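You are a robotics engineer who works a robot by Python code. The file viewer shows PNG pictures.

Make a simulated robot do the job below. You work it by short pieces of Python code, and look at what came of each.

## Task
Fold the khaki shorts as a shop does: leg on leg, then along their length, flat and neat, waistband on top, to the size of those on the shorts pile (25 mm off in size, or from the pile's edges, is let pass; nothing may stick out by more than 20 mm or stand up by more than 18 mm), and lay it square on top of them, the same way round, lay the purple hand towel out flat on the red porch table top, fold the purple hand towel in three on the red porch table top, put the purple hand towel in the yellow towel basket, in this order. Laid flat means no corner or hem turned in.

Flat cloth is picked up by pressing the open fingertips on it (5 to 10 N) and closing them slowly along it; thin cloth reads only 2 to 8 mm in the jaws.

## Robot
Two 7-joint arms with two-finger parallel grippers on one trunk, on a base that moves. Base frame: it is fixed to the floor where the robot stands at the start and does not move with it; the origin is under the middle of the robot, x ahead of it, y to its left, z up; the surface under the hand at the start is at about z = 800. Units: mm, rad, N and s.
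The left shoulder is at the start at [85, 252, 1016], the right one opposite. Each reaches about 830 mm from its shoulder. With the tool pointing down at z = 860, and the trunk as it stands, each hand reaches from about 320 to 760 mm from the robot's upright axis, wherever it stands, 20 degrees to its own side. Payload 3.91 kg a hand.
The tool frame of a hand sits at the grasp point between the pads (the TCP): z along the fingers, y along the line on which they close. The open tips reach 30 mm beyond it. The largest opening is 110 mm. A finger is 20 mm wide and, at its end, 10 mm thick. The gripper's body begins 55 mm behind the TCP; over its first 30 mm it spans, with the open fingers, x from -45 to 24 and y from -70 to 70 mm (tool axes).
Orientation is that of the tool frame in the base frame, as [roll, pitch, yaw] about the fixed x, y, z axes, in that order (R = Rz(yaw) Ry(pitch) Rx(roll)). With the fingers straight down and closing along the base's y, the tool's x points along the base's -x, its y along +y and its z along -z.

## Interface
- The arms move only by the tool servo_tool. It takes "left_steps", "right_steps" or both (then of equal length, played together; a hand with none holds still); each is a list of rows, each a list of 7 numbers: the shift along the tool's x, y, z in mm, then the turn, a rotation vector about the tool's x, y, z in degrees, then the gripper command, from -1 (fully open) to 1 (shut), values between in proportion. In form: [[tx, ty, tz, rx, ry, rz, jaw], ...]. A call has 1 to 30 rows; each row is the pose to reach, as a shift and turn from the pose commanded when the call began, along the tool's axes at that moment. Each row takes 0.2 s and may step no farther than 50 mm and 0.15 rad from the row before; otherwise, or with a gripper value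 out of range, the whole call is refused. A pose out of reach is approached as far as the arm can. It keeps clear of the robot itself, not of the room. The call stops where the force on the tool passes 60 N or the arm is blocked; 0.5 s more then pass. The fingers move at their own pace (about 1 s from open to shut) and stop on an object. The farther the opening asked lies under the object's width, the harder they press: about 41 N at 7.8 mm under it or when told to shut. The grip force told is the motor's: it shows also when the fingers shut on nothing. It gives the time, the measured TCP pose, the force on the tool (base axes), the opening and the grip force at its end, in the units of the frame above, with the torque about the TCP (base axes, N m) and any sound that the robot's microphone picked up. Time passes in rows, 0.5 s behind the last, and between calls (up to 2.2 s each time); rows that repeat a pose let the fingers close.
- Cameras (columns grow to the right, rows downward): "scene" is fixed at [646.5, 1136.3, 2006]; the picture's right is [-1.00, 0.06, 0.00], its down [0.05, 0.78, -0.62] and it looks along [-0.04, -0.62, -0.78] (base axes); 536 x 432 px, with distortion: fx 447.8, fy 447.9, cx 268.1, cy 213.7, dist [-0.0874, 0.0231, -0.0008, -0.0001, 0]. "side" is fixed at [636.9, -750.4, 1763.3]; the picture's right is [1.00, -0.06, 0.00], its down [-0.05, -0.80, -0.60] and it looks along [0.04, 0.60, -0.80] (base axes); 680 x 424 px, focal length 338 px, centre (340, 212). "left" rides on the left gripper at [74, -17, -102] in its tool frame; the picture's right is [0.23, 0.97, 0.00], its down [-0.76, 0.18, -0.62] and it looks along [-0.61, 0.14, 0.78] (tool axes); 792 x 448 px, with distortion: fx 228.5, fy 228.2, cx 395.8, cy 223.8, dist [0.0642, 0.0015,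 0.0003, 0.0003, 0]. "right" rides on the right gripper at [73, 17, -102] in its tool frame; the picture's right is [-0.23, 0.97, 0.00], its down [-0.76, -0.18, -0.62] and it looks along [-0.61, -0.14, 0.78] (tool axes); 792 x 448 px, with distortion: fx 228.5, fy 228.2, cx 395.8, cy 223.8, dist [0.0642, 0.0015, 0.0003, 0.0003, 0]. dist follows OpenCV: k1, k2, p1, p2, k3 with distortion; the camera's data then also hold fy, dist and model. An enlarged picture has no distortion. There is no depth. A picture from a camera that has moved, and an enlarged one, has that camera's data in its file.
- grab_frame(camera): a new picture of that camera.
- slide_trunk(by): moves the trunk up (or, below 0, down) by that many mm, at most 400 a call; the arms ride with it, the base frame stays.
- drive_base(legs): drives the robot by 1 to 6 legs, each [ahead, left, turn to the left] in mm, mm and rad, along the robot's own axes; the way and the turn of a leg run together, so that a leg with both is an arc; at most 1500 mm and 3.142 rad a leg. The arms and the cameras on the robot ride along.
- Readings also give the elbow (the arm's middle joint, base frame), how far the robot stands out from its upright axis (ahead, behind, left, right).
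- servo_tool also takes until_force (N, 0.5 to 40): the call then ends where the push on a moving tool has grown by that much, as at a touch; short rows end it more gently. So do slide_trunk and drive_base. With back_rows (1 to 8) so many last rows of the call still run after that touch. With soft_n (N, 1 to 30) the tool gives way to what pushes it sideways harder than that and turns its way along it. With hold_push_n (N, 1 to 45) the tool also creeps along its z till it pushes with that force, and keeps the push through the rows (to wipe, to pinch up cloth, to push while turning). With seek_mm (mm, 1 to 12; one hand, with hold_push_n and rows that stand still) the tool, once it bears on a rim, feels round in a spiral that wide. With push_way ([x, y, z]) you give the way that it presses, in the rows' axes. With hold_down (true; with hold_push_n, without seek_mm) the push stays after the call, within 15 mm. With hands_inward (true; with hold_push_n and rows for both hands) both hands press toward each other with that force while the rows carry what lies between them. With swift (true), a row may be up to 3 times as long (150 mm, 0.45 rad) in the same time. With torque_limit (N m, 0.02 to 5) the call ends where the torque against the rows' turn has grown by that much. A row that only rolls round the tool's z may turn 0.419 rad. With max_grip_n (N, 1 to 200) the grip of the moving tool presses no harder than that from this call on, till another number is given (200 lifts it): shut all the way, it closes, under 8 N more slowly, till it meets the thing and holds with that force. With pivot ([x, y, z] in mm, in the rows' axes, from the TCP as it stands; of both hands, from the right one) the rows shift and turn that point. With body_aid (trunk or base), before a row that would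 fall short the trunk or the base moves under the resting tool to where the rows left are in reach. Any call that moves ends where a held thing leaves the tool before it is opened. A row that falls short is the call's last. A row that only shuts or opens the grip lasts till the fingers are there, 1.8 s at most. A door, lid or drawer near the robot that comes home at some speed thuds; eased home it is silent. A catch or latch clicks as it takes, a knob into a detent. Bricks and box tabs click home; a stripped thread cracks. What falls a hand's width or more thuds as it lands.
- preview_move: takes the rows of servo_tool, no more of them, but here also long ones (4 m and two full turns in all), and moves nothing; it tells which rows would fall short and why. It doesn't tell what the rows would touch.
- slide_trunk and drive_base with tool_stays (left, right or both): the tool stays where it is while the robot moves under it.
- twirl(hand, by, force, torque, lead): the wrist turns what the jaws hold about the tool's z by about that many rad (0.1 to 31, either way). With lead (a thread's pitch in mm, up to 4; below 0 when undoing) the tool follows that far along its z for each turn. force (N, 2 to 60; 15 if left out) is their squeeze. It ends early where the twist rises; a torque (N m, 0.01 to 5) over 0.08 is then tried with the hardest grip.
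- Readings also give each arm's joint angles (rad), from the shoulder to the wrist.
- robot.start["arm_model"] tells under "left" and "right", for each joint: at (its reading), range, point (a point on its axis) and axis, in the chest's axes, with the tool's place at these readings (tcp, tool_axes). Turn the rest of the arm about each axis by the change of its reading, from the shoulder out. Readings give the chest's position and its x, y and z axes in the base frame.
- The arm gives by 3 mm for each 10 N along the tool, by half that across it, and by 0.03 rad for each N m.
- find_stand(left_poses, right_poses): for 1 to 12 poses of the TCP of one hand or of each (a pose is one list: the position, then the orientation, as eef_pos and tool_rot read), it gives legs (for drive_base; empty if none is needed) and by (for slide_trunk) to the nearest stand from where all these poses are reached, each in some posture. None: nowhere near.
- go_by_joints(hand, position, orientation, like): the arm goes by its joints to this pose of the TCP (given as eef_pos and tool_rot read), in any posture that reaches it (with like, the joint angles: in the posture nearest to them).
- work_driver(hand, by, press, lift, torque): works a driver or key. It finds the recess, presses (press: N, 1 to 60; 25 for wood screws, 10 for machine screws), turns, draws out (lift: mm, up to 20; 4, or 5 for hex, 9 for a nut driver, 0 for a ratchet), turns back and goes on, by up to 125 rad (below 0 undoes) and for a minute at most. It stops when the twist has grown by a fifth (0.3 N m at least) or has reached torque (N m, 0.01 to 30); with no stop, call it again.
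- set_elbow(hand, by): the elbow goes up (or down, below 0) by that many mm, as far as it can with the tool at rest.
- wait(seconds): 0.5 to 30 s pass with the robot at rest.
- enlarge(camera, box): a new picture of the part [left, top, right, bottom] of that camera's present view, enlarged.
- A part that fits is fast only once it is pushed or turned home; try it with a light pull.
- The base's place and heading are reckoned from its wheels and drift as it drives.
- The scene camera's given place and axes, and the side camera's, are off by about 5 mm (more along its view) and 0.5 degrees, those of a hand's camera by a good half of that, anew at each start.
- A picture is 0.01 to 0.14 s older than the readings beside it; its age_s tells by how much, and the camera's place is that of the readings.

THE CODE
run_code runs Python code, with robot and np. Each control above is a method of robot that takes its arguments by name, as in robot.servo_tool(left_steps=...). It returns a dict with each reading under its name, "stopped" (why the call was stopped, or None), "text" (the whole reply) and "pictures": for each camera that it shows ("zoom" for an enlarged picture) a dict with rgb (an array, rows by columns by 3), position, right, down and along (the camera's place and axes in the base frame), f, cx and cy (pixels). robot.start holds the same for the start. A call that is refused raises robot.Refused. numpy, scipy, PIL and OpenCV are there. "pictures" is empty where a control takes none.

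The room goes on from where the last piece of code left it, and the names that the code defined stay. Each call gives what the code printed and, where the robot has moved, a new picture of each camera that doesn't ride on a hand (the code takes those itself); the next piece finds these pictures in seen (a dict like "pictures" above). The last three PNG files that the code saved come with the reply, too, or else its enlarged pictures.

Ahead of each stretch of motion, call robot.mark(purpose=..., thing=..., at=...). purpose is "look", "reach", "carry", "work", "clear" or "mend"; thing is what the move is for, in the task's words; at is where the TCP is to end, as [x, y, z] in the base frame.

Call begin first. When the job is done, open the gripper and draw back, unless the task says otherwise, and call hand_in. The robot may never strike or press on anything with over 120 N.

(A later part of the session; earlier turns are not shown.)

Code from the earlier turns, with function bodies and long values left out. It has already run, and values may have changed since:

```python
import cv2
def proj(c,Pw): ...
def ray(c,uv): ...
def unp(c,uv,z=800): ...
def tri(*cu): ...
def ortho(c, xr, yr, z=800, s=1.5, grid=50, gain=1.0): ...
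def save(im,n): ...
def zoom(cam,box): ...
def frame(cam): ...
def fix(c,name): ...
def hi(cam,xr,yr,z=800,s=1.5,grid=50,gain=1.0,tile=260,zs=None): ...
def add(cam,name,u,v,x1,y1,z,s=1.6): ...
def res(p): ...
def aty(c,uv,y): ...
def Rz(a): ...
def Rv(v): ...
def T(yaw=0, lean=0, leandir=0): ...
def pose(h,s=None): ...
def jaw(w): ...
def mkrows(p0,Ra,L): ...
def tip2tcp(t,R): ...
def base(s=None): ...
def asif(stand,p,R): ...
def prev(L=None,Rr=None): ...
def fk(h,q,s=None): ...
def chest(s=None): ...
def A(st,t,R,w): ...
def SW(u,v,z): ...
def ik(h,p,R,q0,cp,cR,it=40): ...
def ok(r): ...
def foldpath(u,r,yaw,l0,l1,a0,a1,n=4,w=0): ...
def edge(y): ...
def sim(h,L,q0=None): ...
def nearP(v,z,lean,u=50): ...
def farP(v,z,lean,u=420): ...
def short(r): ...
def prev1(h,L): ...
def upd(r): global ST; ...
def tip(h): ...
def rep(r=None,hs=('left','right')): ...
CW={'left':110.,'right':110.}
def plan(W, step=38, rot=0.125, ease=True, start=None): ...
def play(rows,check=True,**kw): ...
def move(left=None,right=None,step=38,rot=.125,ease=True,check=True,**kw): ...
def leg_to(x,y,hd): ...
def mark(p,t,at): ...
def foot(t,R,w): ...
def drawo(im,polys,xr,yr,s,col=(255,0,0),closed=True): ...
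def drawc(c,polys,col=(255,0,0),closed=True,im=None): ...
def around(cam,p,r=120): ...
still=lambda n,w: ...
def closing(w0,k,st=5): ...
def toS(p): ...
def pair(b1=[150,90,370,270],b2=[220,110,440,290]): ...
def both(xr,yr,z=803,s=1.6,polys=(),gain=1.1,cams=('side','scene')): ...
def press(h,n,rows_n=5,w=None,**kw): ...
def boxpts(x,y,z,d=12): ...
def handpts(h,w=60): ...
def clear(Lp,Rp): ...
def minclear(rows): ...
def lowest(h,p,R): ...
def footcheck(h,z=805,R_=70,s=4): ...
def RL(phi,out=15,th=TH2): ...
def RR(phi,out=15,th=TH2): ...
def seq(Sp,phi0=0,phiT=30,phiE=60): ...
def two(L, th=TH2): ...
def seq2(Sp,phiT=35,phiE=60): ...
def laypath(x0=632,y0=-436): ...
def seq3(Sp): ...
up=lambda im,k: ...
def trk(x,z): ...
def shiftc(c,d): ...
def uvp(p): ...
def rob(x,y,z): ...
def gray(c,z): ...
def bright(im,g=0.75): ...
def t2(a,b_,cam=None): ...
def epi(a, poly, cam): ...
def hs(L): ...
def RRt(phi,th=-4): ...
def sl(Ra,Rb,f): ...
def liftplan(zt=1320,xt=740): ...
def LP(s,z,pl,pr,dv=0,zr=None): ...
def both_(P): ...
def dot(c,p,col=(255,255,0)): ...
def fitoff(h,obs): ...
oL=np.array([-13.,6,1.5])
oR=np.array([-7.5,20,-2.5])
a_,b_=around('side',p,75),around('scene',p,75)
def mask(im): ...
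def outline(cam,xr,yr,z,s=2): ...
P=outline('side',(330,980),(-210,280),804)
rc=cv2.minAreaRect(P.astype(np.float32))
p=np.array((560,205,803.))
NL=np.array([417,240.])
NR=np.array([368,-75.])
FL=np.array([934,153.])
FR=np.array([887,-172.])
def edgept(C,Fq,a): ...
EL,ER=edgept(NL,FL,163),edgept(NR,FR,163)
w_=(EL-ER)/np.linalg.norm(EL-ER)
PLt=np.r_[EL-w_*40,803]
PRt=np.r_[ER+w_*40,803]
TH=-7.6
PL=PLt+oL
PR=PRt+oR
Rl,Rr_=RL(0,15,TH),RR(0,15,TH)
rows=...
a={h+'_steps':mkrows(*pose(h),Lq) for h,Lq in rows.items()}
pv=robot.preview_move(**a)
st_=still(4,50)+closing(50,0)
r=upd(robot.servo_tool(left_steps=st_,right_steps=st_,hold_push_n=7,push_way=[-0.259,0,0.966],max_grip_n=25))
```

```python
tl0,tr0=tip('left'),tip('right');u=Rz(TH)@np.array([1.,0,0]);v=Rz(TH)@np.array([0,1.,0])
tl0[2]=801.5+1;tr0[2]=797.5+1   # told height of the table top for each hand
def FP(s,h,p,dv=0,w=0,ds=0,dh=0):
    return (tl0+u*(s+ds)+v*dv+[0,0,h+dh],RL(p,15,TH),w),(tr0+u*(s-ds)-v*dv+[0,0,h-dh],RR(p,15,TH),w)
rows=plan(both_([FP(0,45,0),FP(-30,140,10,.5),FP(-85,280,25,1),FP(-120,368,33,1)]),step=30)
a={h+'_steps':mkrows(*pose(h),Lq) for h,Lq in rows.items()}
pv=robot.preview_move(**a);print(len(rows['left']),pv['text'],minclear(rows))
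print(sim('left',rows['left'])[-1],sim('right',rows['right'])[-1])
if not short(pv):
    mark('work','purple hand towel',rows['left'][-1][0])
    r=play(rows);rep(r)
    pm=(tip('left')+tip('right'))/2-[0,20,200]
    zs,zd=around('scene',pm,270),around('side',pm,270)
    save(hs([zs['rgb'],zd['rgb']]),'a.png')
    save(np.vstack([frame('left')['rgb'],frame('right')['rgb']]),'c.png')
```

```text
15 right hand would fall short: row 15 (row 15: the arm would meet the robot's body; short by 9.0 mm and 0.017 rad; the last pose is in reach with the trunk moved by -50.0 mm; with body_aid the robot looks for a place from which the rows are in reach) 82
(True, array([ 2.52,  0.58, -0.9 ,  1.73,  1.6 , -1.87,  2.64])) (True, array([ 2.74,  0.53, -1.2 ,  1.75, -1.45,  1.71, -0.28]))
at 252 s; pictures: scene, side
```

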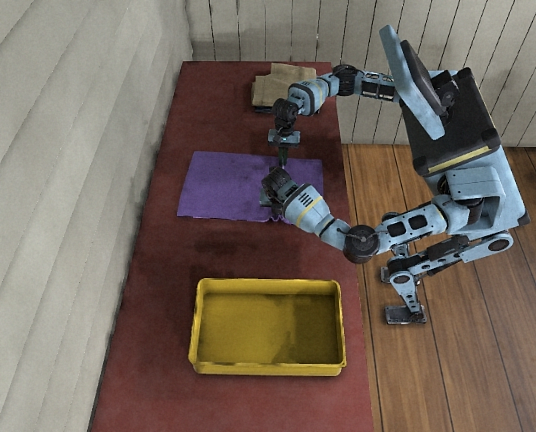

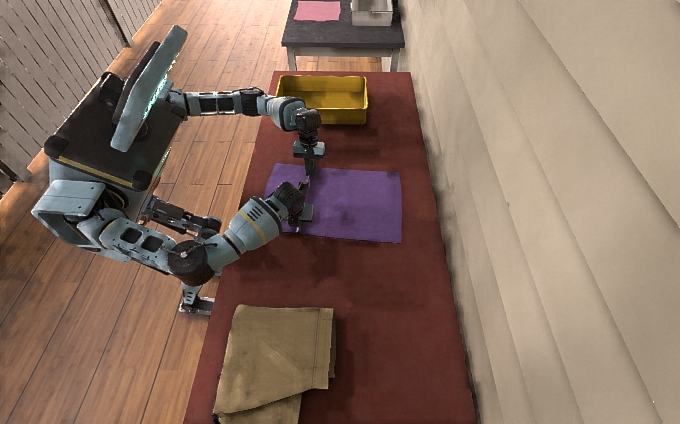

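```python
Pup=[FP(0,45,0),FP(-28,140,12,.5),FP(-80,280,30,1),FP(-112,368,42,1)]
rows=plan(both_(Pup),step=30)
Pall=Pup+[FP(-60,320,38,1),FP(125,152,25,1),FP(80,135,30,1),FP(-70,13,47,1)]
pv=prev([(tip2tcp(*p[0][:2]),p[0][1],0) for p in Pall],[(tip2tcp(*p[1][:2]),p[1][1],0) for p in Pall]);print(pv['text'])
a={h+'_steps':mkrows(*pose(h),Lq) for h,Lq in rows.items()}
pv2=robot.preview_move(**a);print(len(rows['left']),pv2['text'],minclear(rows))
if not short(pv) and not short(pv2):
    mark('work','purple hand towel',rows['left'][-1][0])
    r=play(rows);rep(r)
    pm=(tip('left')+tip('right'))/2-[0,20,200]
    zs,zd=around('scene',pm,270),around('side',pm,270)
    save(hs([zs['rgb'],zd['rgb']]),'a.png')
    save(np.vstack([frame('left')['rgb'],frame('right')['rgb']]),'c.png')
```

```text
right hand would fall short: row 4 (row 4: the arm would meet the robot's body; short by 24.0 mm and 0.052 rad; another posture of the arm reaches the last pose; with body_aid the robot looks for a place from which the rows are in reach)
15 right hand would fall short: row 14, 15 (row 14: the arm would meet the robot's body; short by 17.0 mm and 0.035 rad; the last pose is in reach with the trunk moved by 50.0 mm; with body_aid the robot looks for a place from which the rows are in reach) 82
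at 252 s; pictures: scene, side
```

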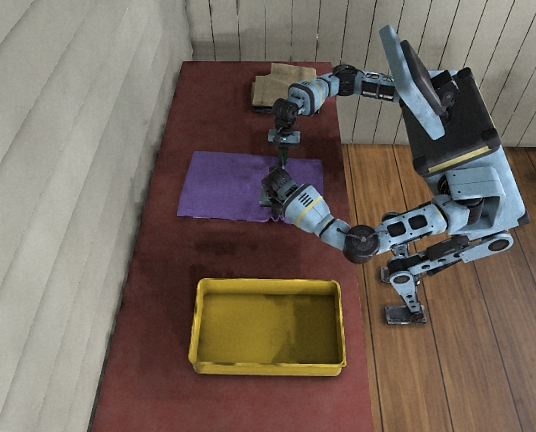

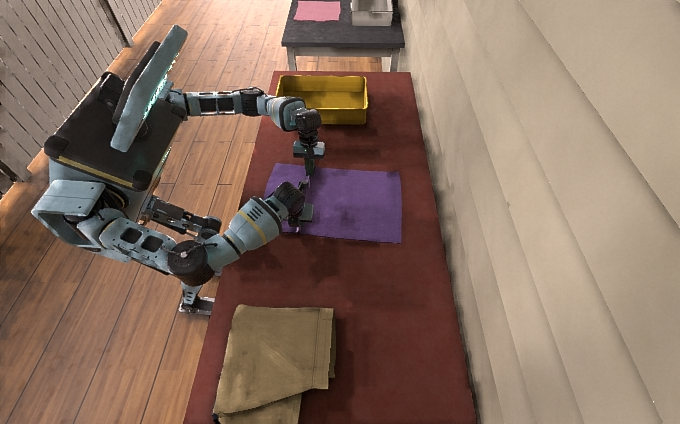

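```python
def pvP(Pl): return prev([(tip2tcp(*p[0][:2]),p[0][1],0) for p in Pl],[(tip2tcp(*p[1][:2]),p[1][1],0) for p in Pl])
for s in(-110,-90,-70,-50):
    for p in(15,22,30,40):
        Pup=[FP(0,45,0),FP(s*.25,140,p*.3,.5),FP(s*.72,280,p*.72,1),FP(s,368,p,1)]
        rows=plan(both_(Pup),step=30)
        a={h+'_steps':mkrows(*pose(h),Lq) for h,Lq in rows.items()}
        print(s,p,robot.preview_move(**a)['text'][:130].replace('\n',' | '))
for s,p in((150,25),(150,35),(175,35),(175,45),(200,45)):
    print(s,p,pvP([FP(0,45,0),FP(s,150,p,1)])['text'][:130])
```

```text
-110 15 every row is in reach
-110 22 every row is in reach
-110 30 every row is in reach
-110 40 right hand would fall short: row 14, 15 (row 14: the arm would meet the robot's body; short by 11.0 mm and 0.017 rad; the last pos
-90 15 every row is in reach
-90 22 every row is in reach
-90 30 every row is in reach
-90 40 every row is in reach
-70 15 every row is in reach
-70 22 every row is in reach
-70 30 every row is in reach
-70 40 every row is in reach
-50 15 every row is in reach
-50 22 every row is in reach
-50 30 every row is in reach
-50 40 every row is in reach
150 25 every row is in reach
150 35 every row is in reach
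175 35 every row is in reach
175 45 every row is in reach
200 45 every row is in reach
at 252 s; pictures: scene, side
```

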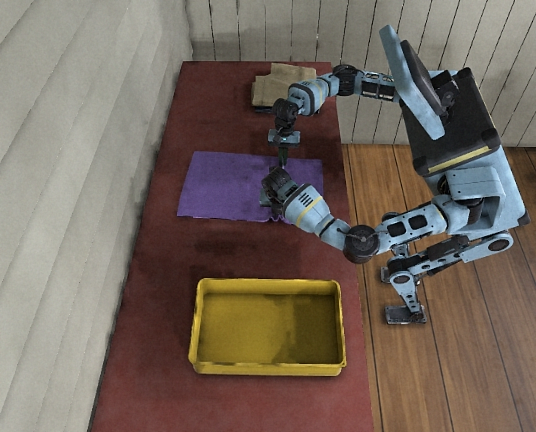

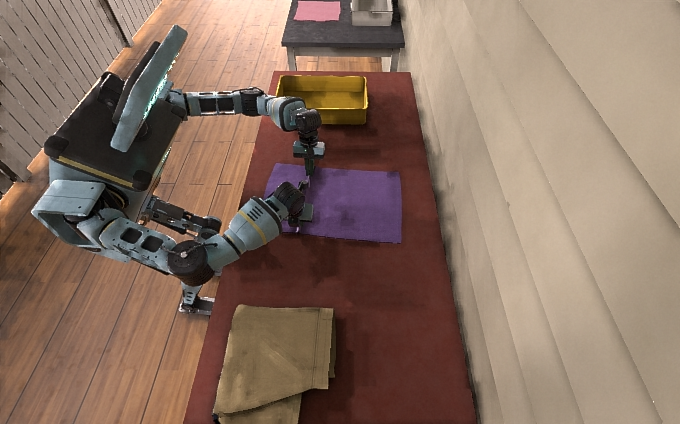

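```python
s,p=-100,15
Pup=[FP(0,45,0),FP(s*.25,140,p*.3,.5),FP(s*.72,280,p*.72,1),FP(s,368,p,1)]
rows=plan(both_(Pup),step=30)
mark('work','purple hand towel',rows['left'][-1][0])
r=play(rows);rep(r)
pm=(tip('left')+tip('right'))/2-[0,20,200]
zs,zd=around('scene',pm,270),around('side',pm,270)
save(hs([zs['rgb'],zd['rgb']]),'a.png')
save(np.vstack([frame('left')['rgb'],frame('right')['rgb']]),'c.png')
```

```text
* left joints allow a turn about the tool's z of [5.411, -0.524]
  * right joints allow a turn about the tool's z of [3.491, -2.618]
left tip [ 458.2  184.1 1167.4] F [0.3, -0.1, -0.1] w 4.0 g 24.3 q [2.66, 0.49, -1.14, 1.35, 1.84, -1.92, 2.52] elb [296.0, 446.0, 1167.0]
right tip [ 429.3  -35.5 1162.9] F [0.0, -0.1, -0.8] w 4.2 g 24.5 q [2.71, 0.41, -1.22, 1.39, -1.27, 1.84, -0.41] elb [240.0, -295.0, 1185.0]
base [-83.9, 88.3, -0.076] t 255.1 chest [-15.7, 84.4, 1027.4]
at 257 s; pictures: scene, side, a.png, c.png
```

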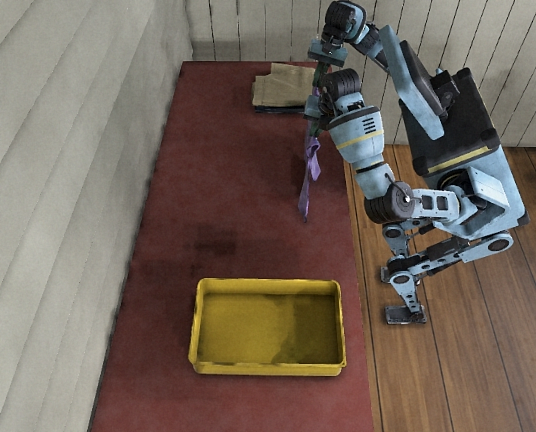

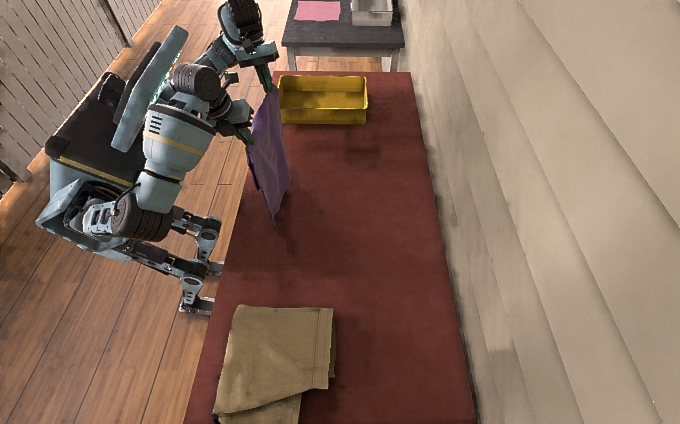

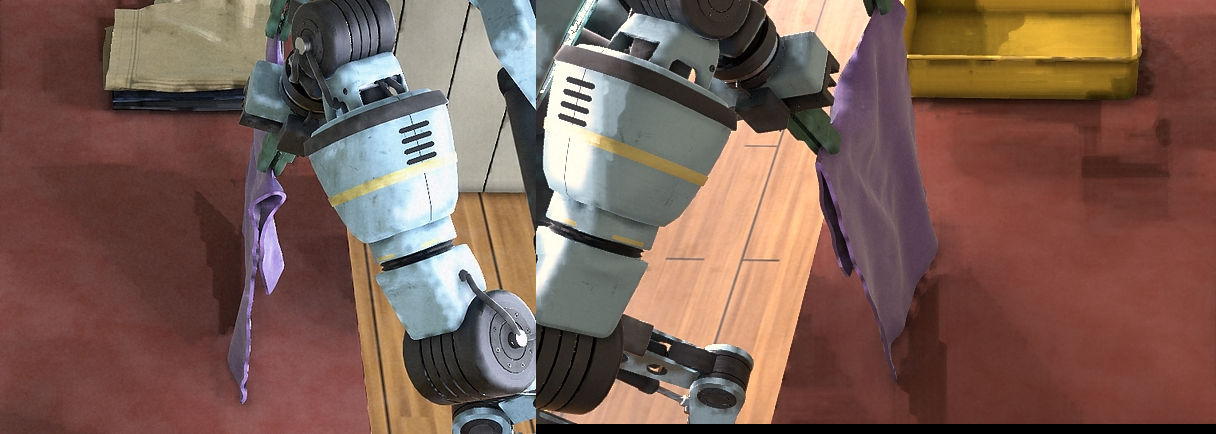

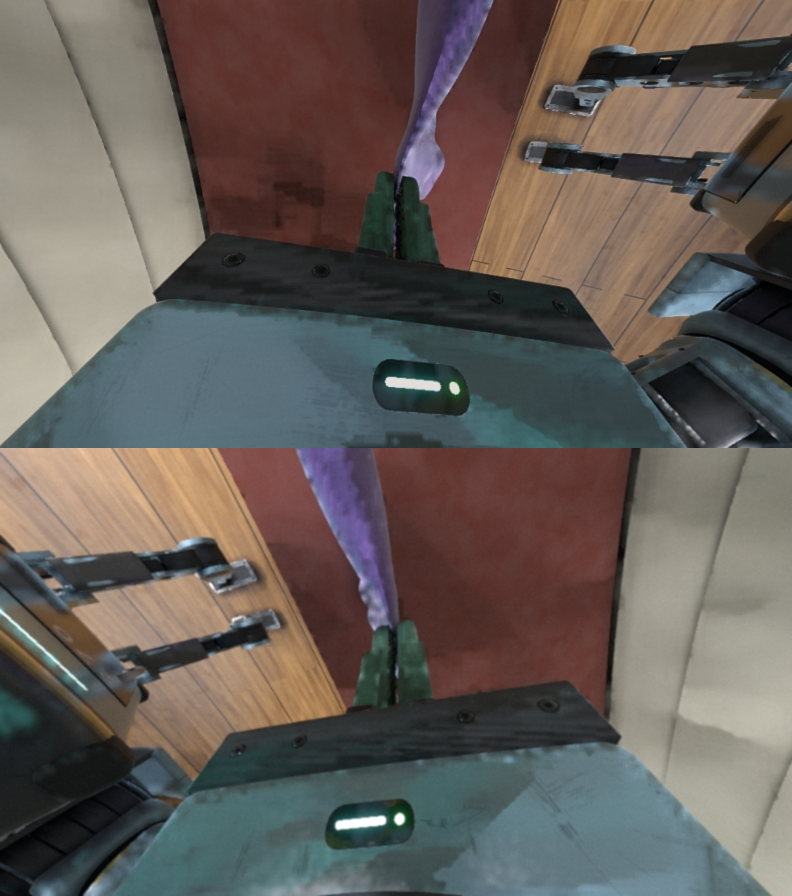

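```python
za=around('scene',np.array([470,190,900.]),130);zb=around('side',np.array([440,-20,880.]),190)
save(hs([za['rgb'],np.clip(zb['rgb']*1.3,0,255).astype(np.uint8)]),'a.png')
def aty(c,uv,y):
    d=ray(c,uv);return c['position']+d*(y-c['position'][1])/d[1]
tL,tR=tip('left')-oL,tip('right')-oR;print(tL,tR)
for y in(205,215,225): print('long L',aty(zs,(243,404),y).round(),'flap L',aty(zs,(270,293),y).round())
for y in(-85,-95,-105): print('long R',aty(zd,(361,378),y).round(),'flap R',aty(zd,(314,275),y).round())
print(tri((zs,(243,404)),(zd,(395,200))),tri((zs,(243,404)),(zd,(402,250))))
```

```text
[ 471.19550304  178.06388231 1165.93754579] [ 436.78616569  -55.54355811 1165.3930656 ]
long L [481. 205. 787.] flap L [461. 205. 996.]
long L [482. 215. 800.] flap L [ 463.  215. 1007.]
long L [484. 225. 814.] flap L [ 465.  225. 1017.]
long R [452. -85. 805.] flap R [ 431.  -85. 1009.]
long R [455. -95. 820.] flap R [ 434.  -95. 1021.]
long R [ 457. -105.  834.] flap R [ 437. -105. 1032.]
(array([485.38342592, 226.798582  , 815.79538836]), [0.8, 0.8]) (array([483.59197812, 181.67027969, 755.72062731]), [7.3, 7.3])
at 258 s; pictures: a.png
```

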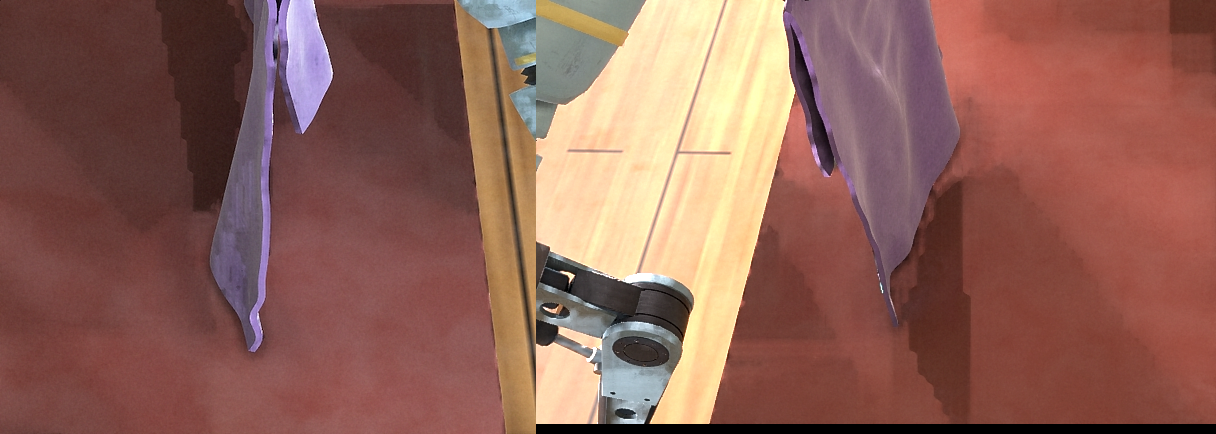

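```python
print(tri((za,(211,266)),(zb,(423,138))))
print(tri((za,(255,351)),(zb,(404,50))))
zc=around('scene',np.array([500,170,815.]),55);ze=around('side',np.array([490,40,815.]),110)
save(hs([np.clip(zc['rgb']*1.4,0,255).astype(np.uint8),np.clip(ze['rgb']*1.4,0,255).astype(np.uint8)]),'a.png')
```

```text
(array([495.91133867, 140.76046375, 799.33194184]), [0.8, 0.8])
(array([478.49658328, 235.45572046, 830.52096995]), [0.4, 0.4])
at 258 s; pictures: a.png
```

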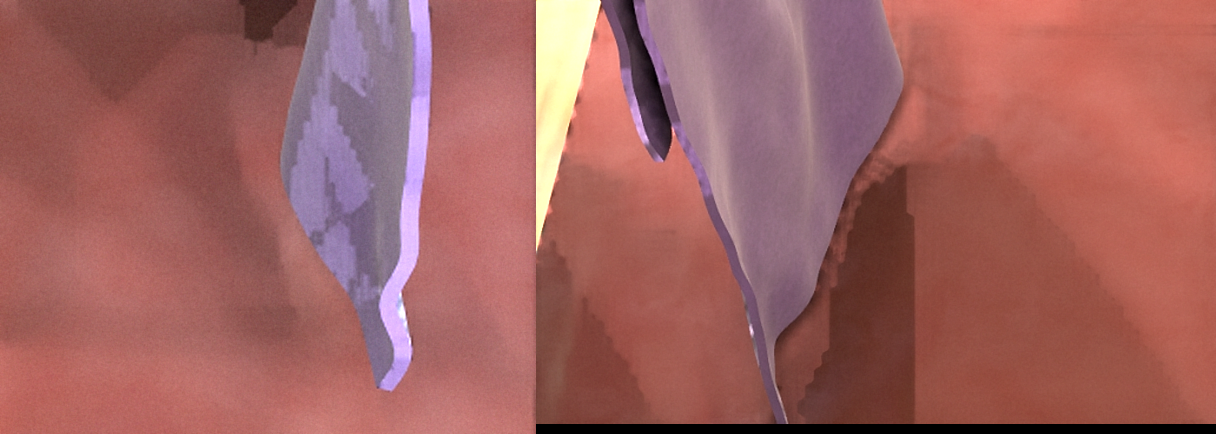

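```python
P1=[FP(-88,377,16,1),FP(-62,368,17,1),FP(-28,345,19,1),FP(18,304,23,1),FP(100,226,29,1),FP(160,172,34,1)]
rows=plan(both_(P1),step=24)
mark('work','purple hand towel',rows['left'][-1][0])
r=play(rows);rep(r)
save(both((420,800),(-200,280),z=803,s=1.6,gain=1.2),'a.png')
tL,tR=tip('left')-oL,tip('right')-oR;print(tL,tR)
za=around('scene',tL+[-50,30,-110],150);zb=around('side',tR+[-50,-30,-110],150)
save(hs([np.clip(za['rgb']*1.3,0,255).astype(np.uint8),np.clip(zb['rgb']*1.3,0,255).astype(np.uint8)]),'b.png')
save(np.vstack([frame('left')['rgb'],frame('right')['rgb']]),'c.png')
```

```text
* left joints allow a turn about the tool's z of [4.887, -1.047]
  * right joints allow a turn about the tool's z of [4.014, -2.094]
left tip [715.5 150.8 974.6] F [0.7, -0.1, 0.3] w 4.0 g 25.0 q [2.29, 0.27, -1.29, 0.83, 1.41, -1.23, 1.98] elb [349.0, 372.0, 1061.0]
right tip [684.9 -70.1 970.9] F [-0.1, -0.1, -0.4] w 4.2 g 23.9 q [2.33, 0.29, -1.4, 0.97, -1.77, 1.21, -0.89] elb [299.0, -259.0, 1069.0]
base [-83.9, 88.3, -0.076] t 262.3 chest [-15.6, 84.3, 1027.1]
[728.48272818 144.81377557 973.12555784] [692.41744143 -90.12325021 973.39740134]
at 263 s; pictures: scene, side, a.png, b.png, c.png
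```

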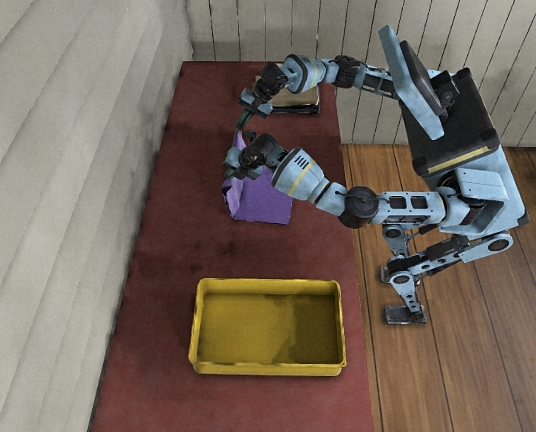

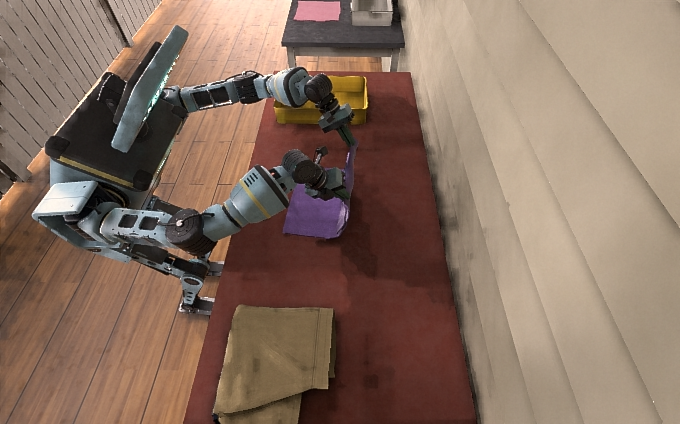

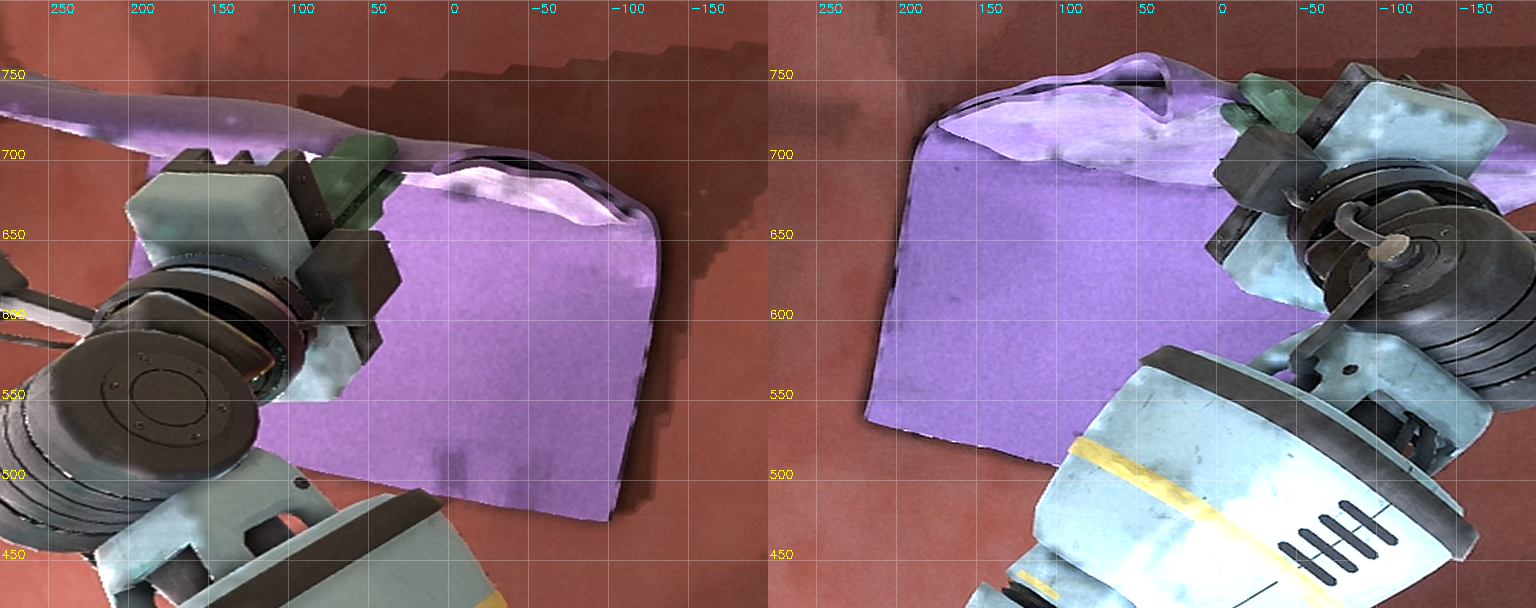

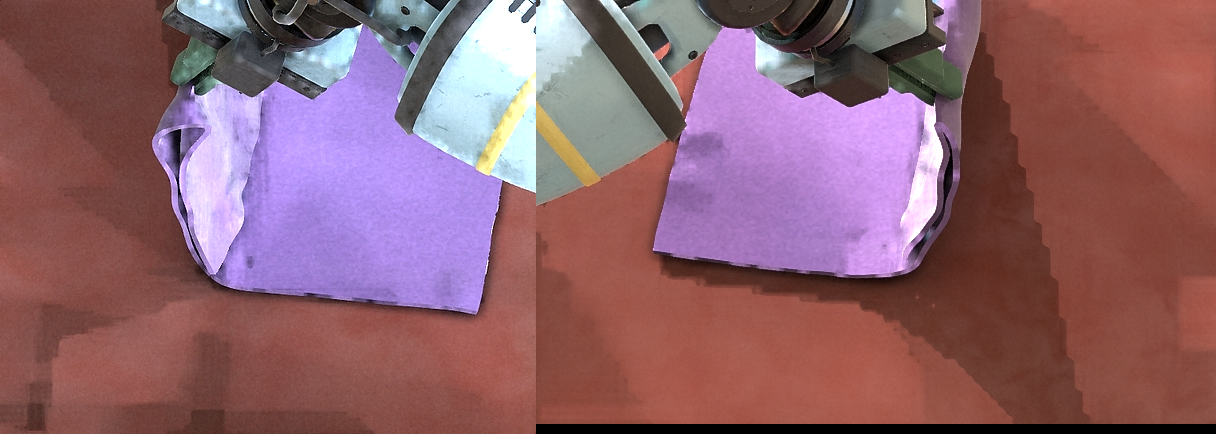

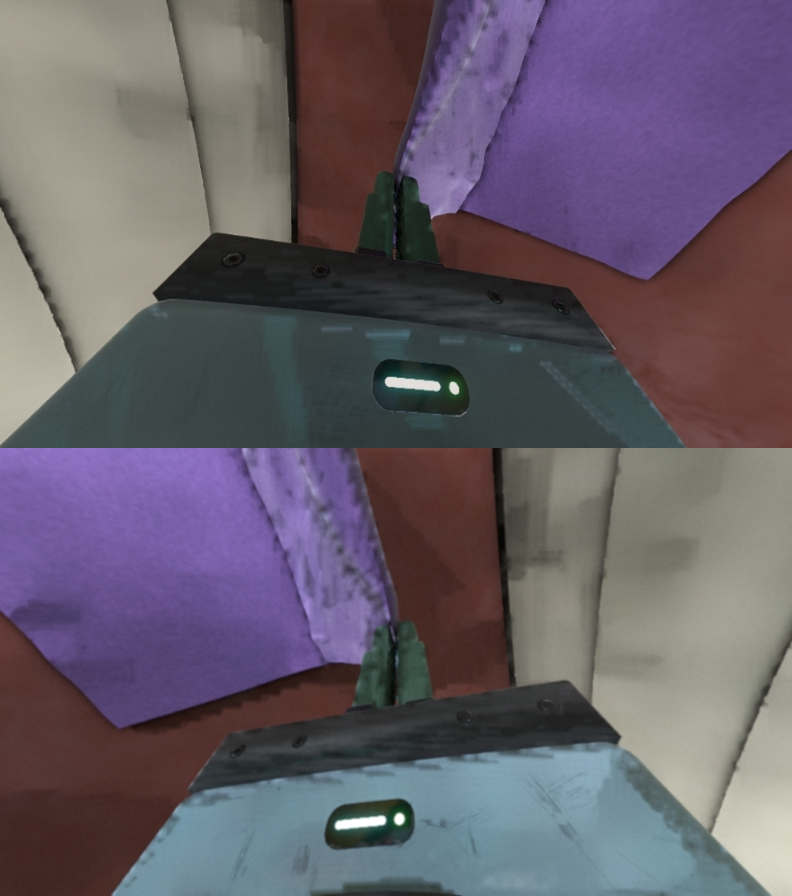

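```python
def FQ(s,h,p,f,w=0,dv=1):
    th=TH-1.8*f
    return (tl0+u*(s+4.5*f)+v*(dv+3.5*f)+[0,0,h],RL(p,15,th),w),(tr0+u*(s-4.5*f)+v*(-dv+4.2*f)+[0,0,h],RR(p,15,th),w)
Pa=[FQ(148,166,34,.15),FQ(132,159,34,.35),FQ(112,152,34,.6),FQ(85,131,35,.85),FQ(50,97,38,1)]
rows=plan(both_(Pa),step=15)
print(len(rows['left']))
mark('work','purple hand towel',rows['left'][-1][0])
r=play(rows);rep(r)
save(both((420,800),(-200,280),z=803,s=1.6,gain=1.2),'a.png')
za=around('scene',np.array([650,195,830.]),110);zb=around('side',np.array([590,-115,830.]),100)
save(hs([np.clip(za['rgb']*1.3,0,255).astype(np.uint8),np.clip(zb['rgb']*1.3,0,255).astype(np.uint8)]),'b.png')
save(np.vstack([frame('left')['rgb'],frame('right')['rgb']]),'c.png')
```

```text
12
  * left joints allow a turn about the tool's z of [5.411, -0.698]
  * right joints allow a turn about the tool's z of [4.014, -2.793]
left tip [611.1 169.1 899.7] F [0.7, 0.1, 0.5] w 4.0 g 24.9 q [2.15, 0.66, -1.37, 1.63, 1.22, -1.13, 2.41] elb [314.0, 493.0, 1013.0]
right tip [571.2 -50.9 895.9] F [0.3, -0.2, -0.2] w 4.2 g 24.5 q [2.24, 0.56, -1.51, 1.73, -2.04, 1.2, -0.33] elb [265.0, -344.0, 1036.0]
base [-83.9, 88.3, -0.076] t 265.4 chest [-15.7, 84.5, 1027.3]
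at 266 s; pictures: scene, side, a.png, b.png, c.png
```

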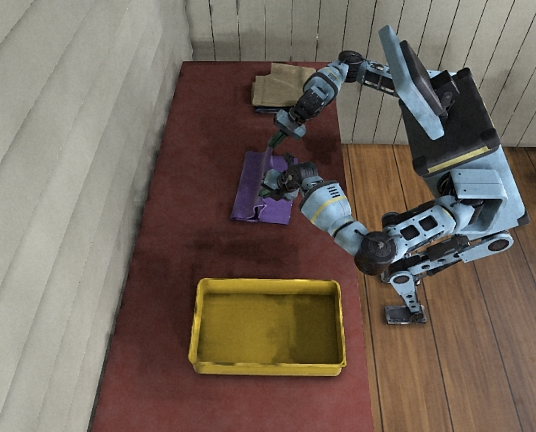

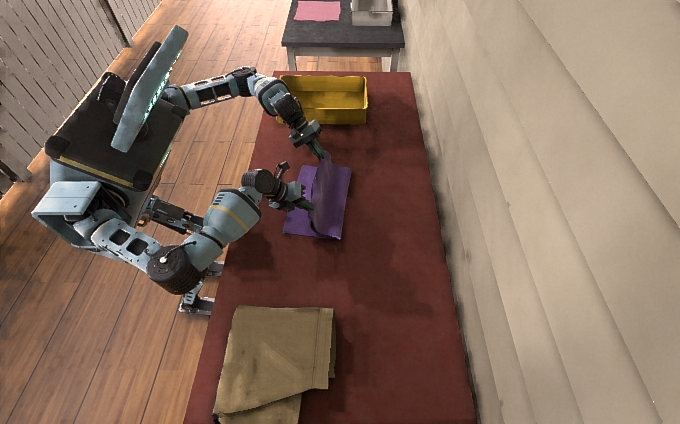

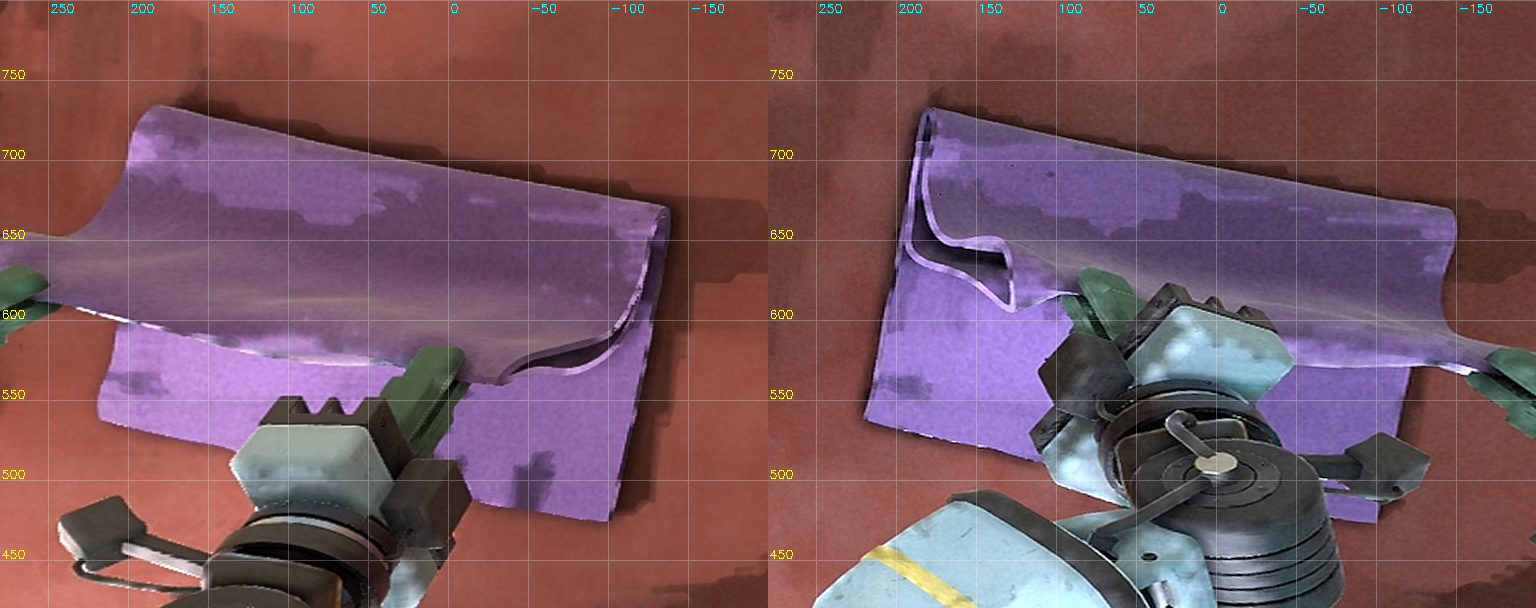

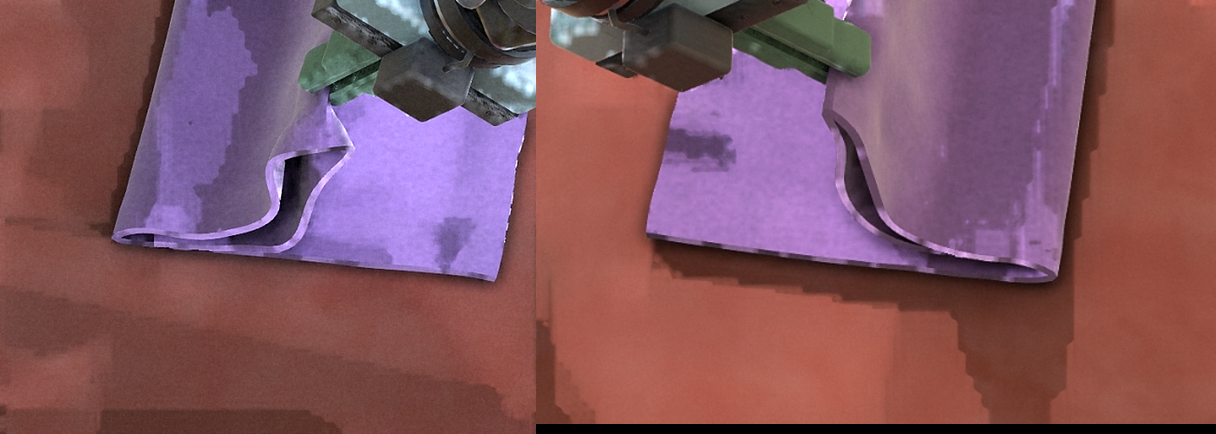

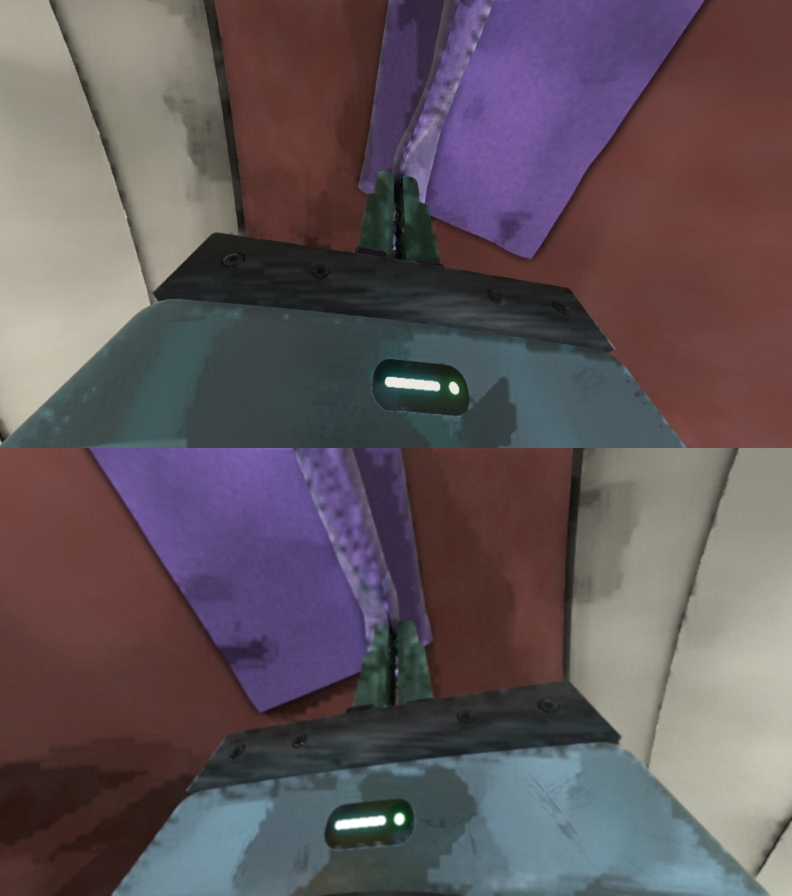

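```python
Pb=[FQ(15,62,42,1),FQ(-14,33,46,1),FQ(-26,19,47,1)]
rows=plan(both_(Pb),step=17)
mark('work','purple hand towel',rows['left'][-1][0])
r=play(rows);rep(r)
def look():
    save(both((420,800),(-200,280),z=808,s=1.6,gain=1.2),'a.png')
    za=around('scene',np.array([620,205,810.]),110);zb=around('side',np.array([565,-115,810.]),80)
    save(hs([np.clip(za['rgb']*1.3,0,255).astype(np.uint8),np.clip(zb['rgb']*1.3,0,255).astype(np.uint8)]),'b.png')
    save(hs([np.clip(zoom('left',[200,0,620,260])['rgb']*1.2,0,255).astype(np.uint8),np.clip(zoom('right',[180,0,600,260])['rgb']*1.3,0,255).astype(np.uint8)]),'c.png')
look()
```

```text
* left joints allow a turn about the tool's z of [6.283, -1.571]
  * right joints allow a turn about the tool's z of [3.665, -3.84]
left tip [535.2 178.  821.3] F [1.4, 0.3, 0.7] w 4.0 g 25.1 q [1.93, 0.84, -1.43, 2.06, 0.75, -1.02, 2.75] elb [273.0, 545.0, 961.0]
right tip [496.8 -41.6 817.6] F [0.6, -0.3, 0.3] w 4.2 g 24.5 q [2.08, 0.65, -1.64, 2.11, -2.54, 1.25, 0.04] elb [248.0, -367.0, 986.0]
base [-83.9, 88.3, -0.076] t 267.8 chest [-15.7, 84.3, 1028.2]
at 268 s; pictures: scene, side, a.png, b.png, c.png
```

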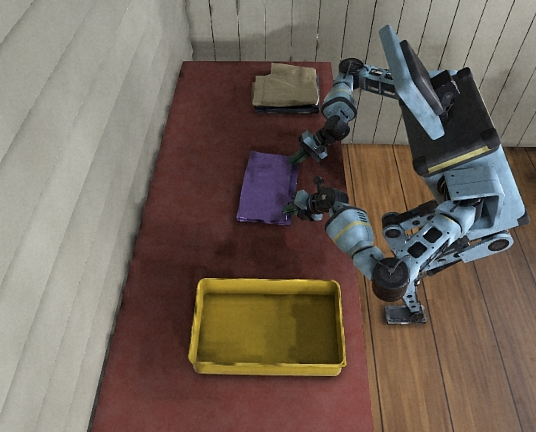

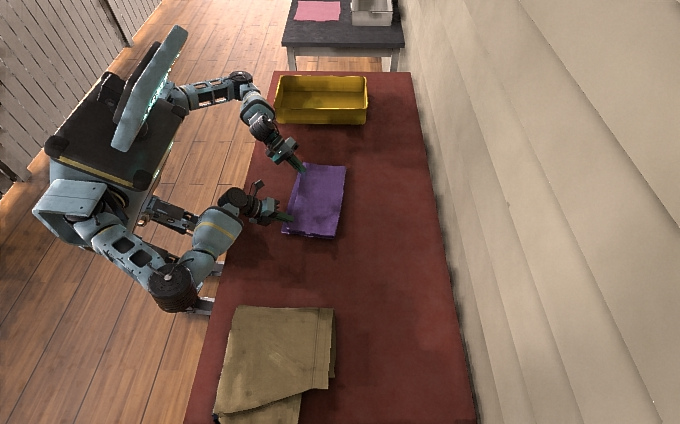

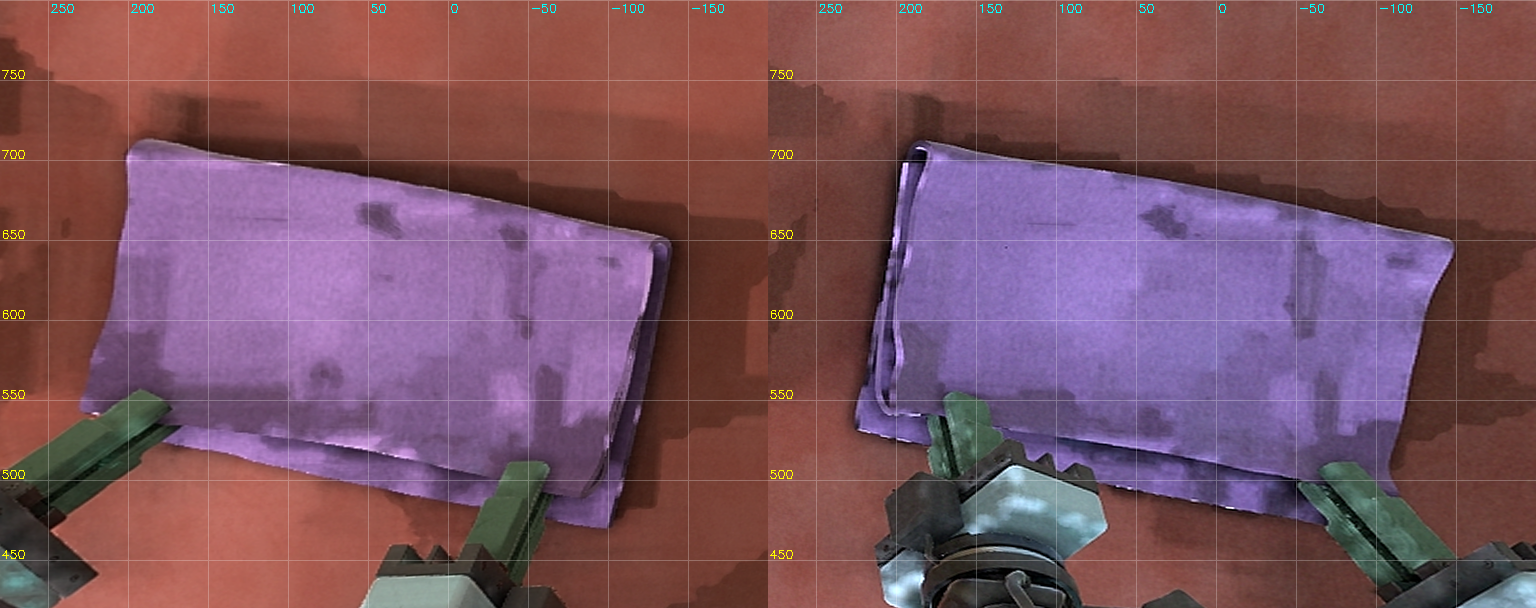

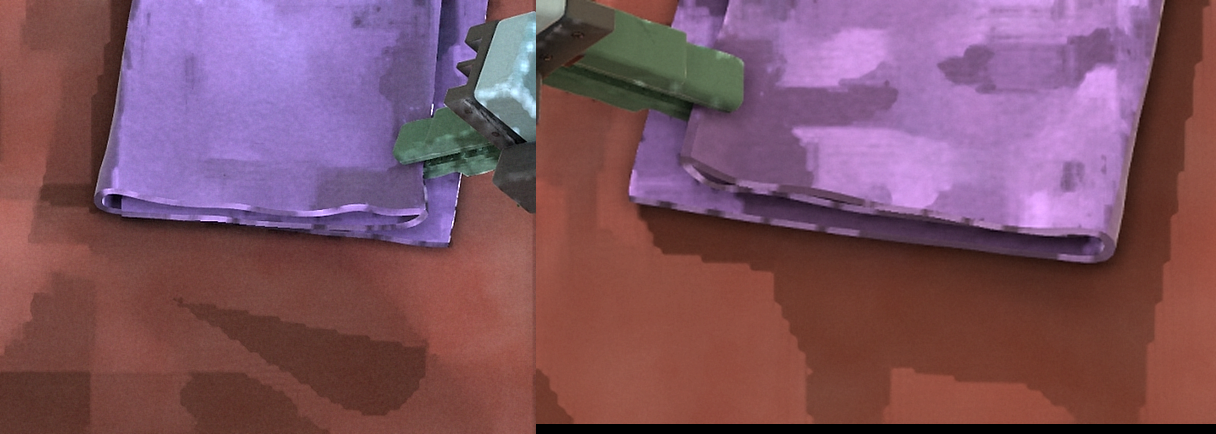

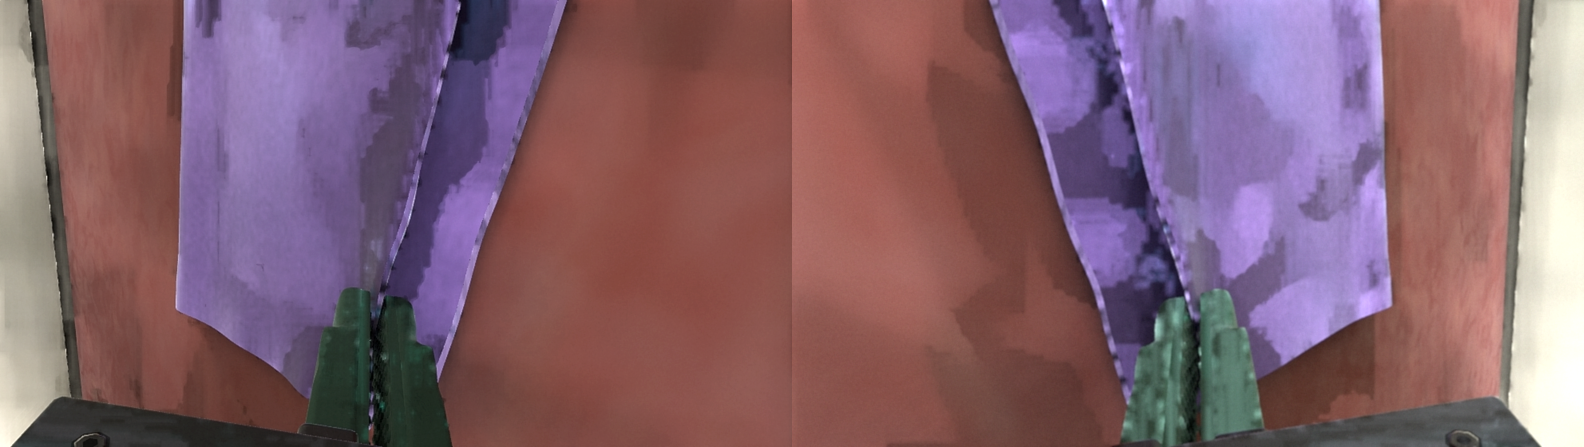

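```python
e=FQ(-37,18.5,47,1);eL,eR=e[0][0]-v*1.0,e[1][0]-v*1.5;Rl,Rr_=e[0][1],e[1][1]
ra=plan(dict(left=[(eL,Rl,0)],right=[(eR,Rr_,0)]),step=6,ease=False)
def upper(R): return R[:,1]*np.sign(R[2,1])
oLp,oRp=eL+upper(Rl)*6,eR+upper(Rr_)*6
for h,p,R in(('left',oLp,Rl),('right',oRp,Rr_)): ra[h]+= [(tip2tcp(p,R),R,16)]*2
THp=TH-1.8
RcL=T(THp,0,0);RcR=T(THp-180,0,0)
def mid(Ra,Rb,f): return sl(Ra,Rb,f)
rb=plan(dict(left=[(oLp-u*14+[0,0,2],Rl,16),(oLp-u*24+[0,0,20],RL(42,15,THp),22),(oLp+[10,10,65],sl(RL(30,15,THp),RcL,.15),40),(np.array([570,190,905.]),sl(RL(20,15,THp),RcL,.5),60)],
             right=[(oRp-u*14+[0,0,2],Rr_,16),(oRp-u*24+[0,0,20],RR(42,15,THp),22),(oRp+[10,-15,65],sl(RR(30,15,THp),RcR,.15),40),(np.array([525,-70,901.]),sl(RR(20,15,THp),RcR,.5),60)]),step=22,rot=.125,
        start=dict(left=(oLp,Rl,16),right=(oRp,Rr_,16)))
rows={h:ra[h]+rb[h] for h in ra}
a={h+'_steps':mkrows(*pose(h),Lq) for h,Lq in rows.items()}
pv=robot.preview_move(**a);print(len(rows['left']),pv['text'],minclear(rows))
if not short(pv):
    mark('clear','purple hand towel',rows['left'][-1][0])
    r=play(rows);rep(r);look()
    save(np.vstack([frame('left')['rgb'],frame('right')['rgb']]),'c.png')
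```

```text
16 every row is in reach 84
  * left joints allow a turn about the tool's z of [4.363, -1.571]
  * right joints allow a turn about the tool's z of [2.618, -3.316]
left tip [569.6 190.9 904.5] F [0.3, -0.1, 0.3] w 59.6 g 0.0 q [2.27, 0.51, -1.4, 1.28, 1.67, -1.57, 1.46] elb [333.0, 447.0, 1049.0]
right tip [524.6 -69.  900.1] F [-0.2, 0.0, -0.2] w 59.2 g 0.0 q [2.26, 0.44, -1.4, 1.5, -1.7, 1.64, 0.33] elb [284.0, -307.0, 1047.0]
base [-83.9, 88.3, -0.076] t 271.5 chest [-15.6, 84.3, 1027.9]
at 271 s; pictures: scene, side, a.png, b.png, c.png
```

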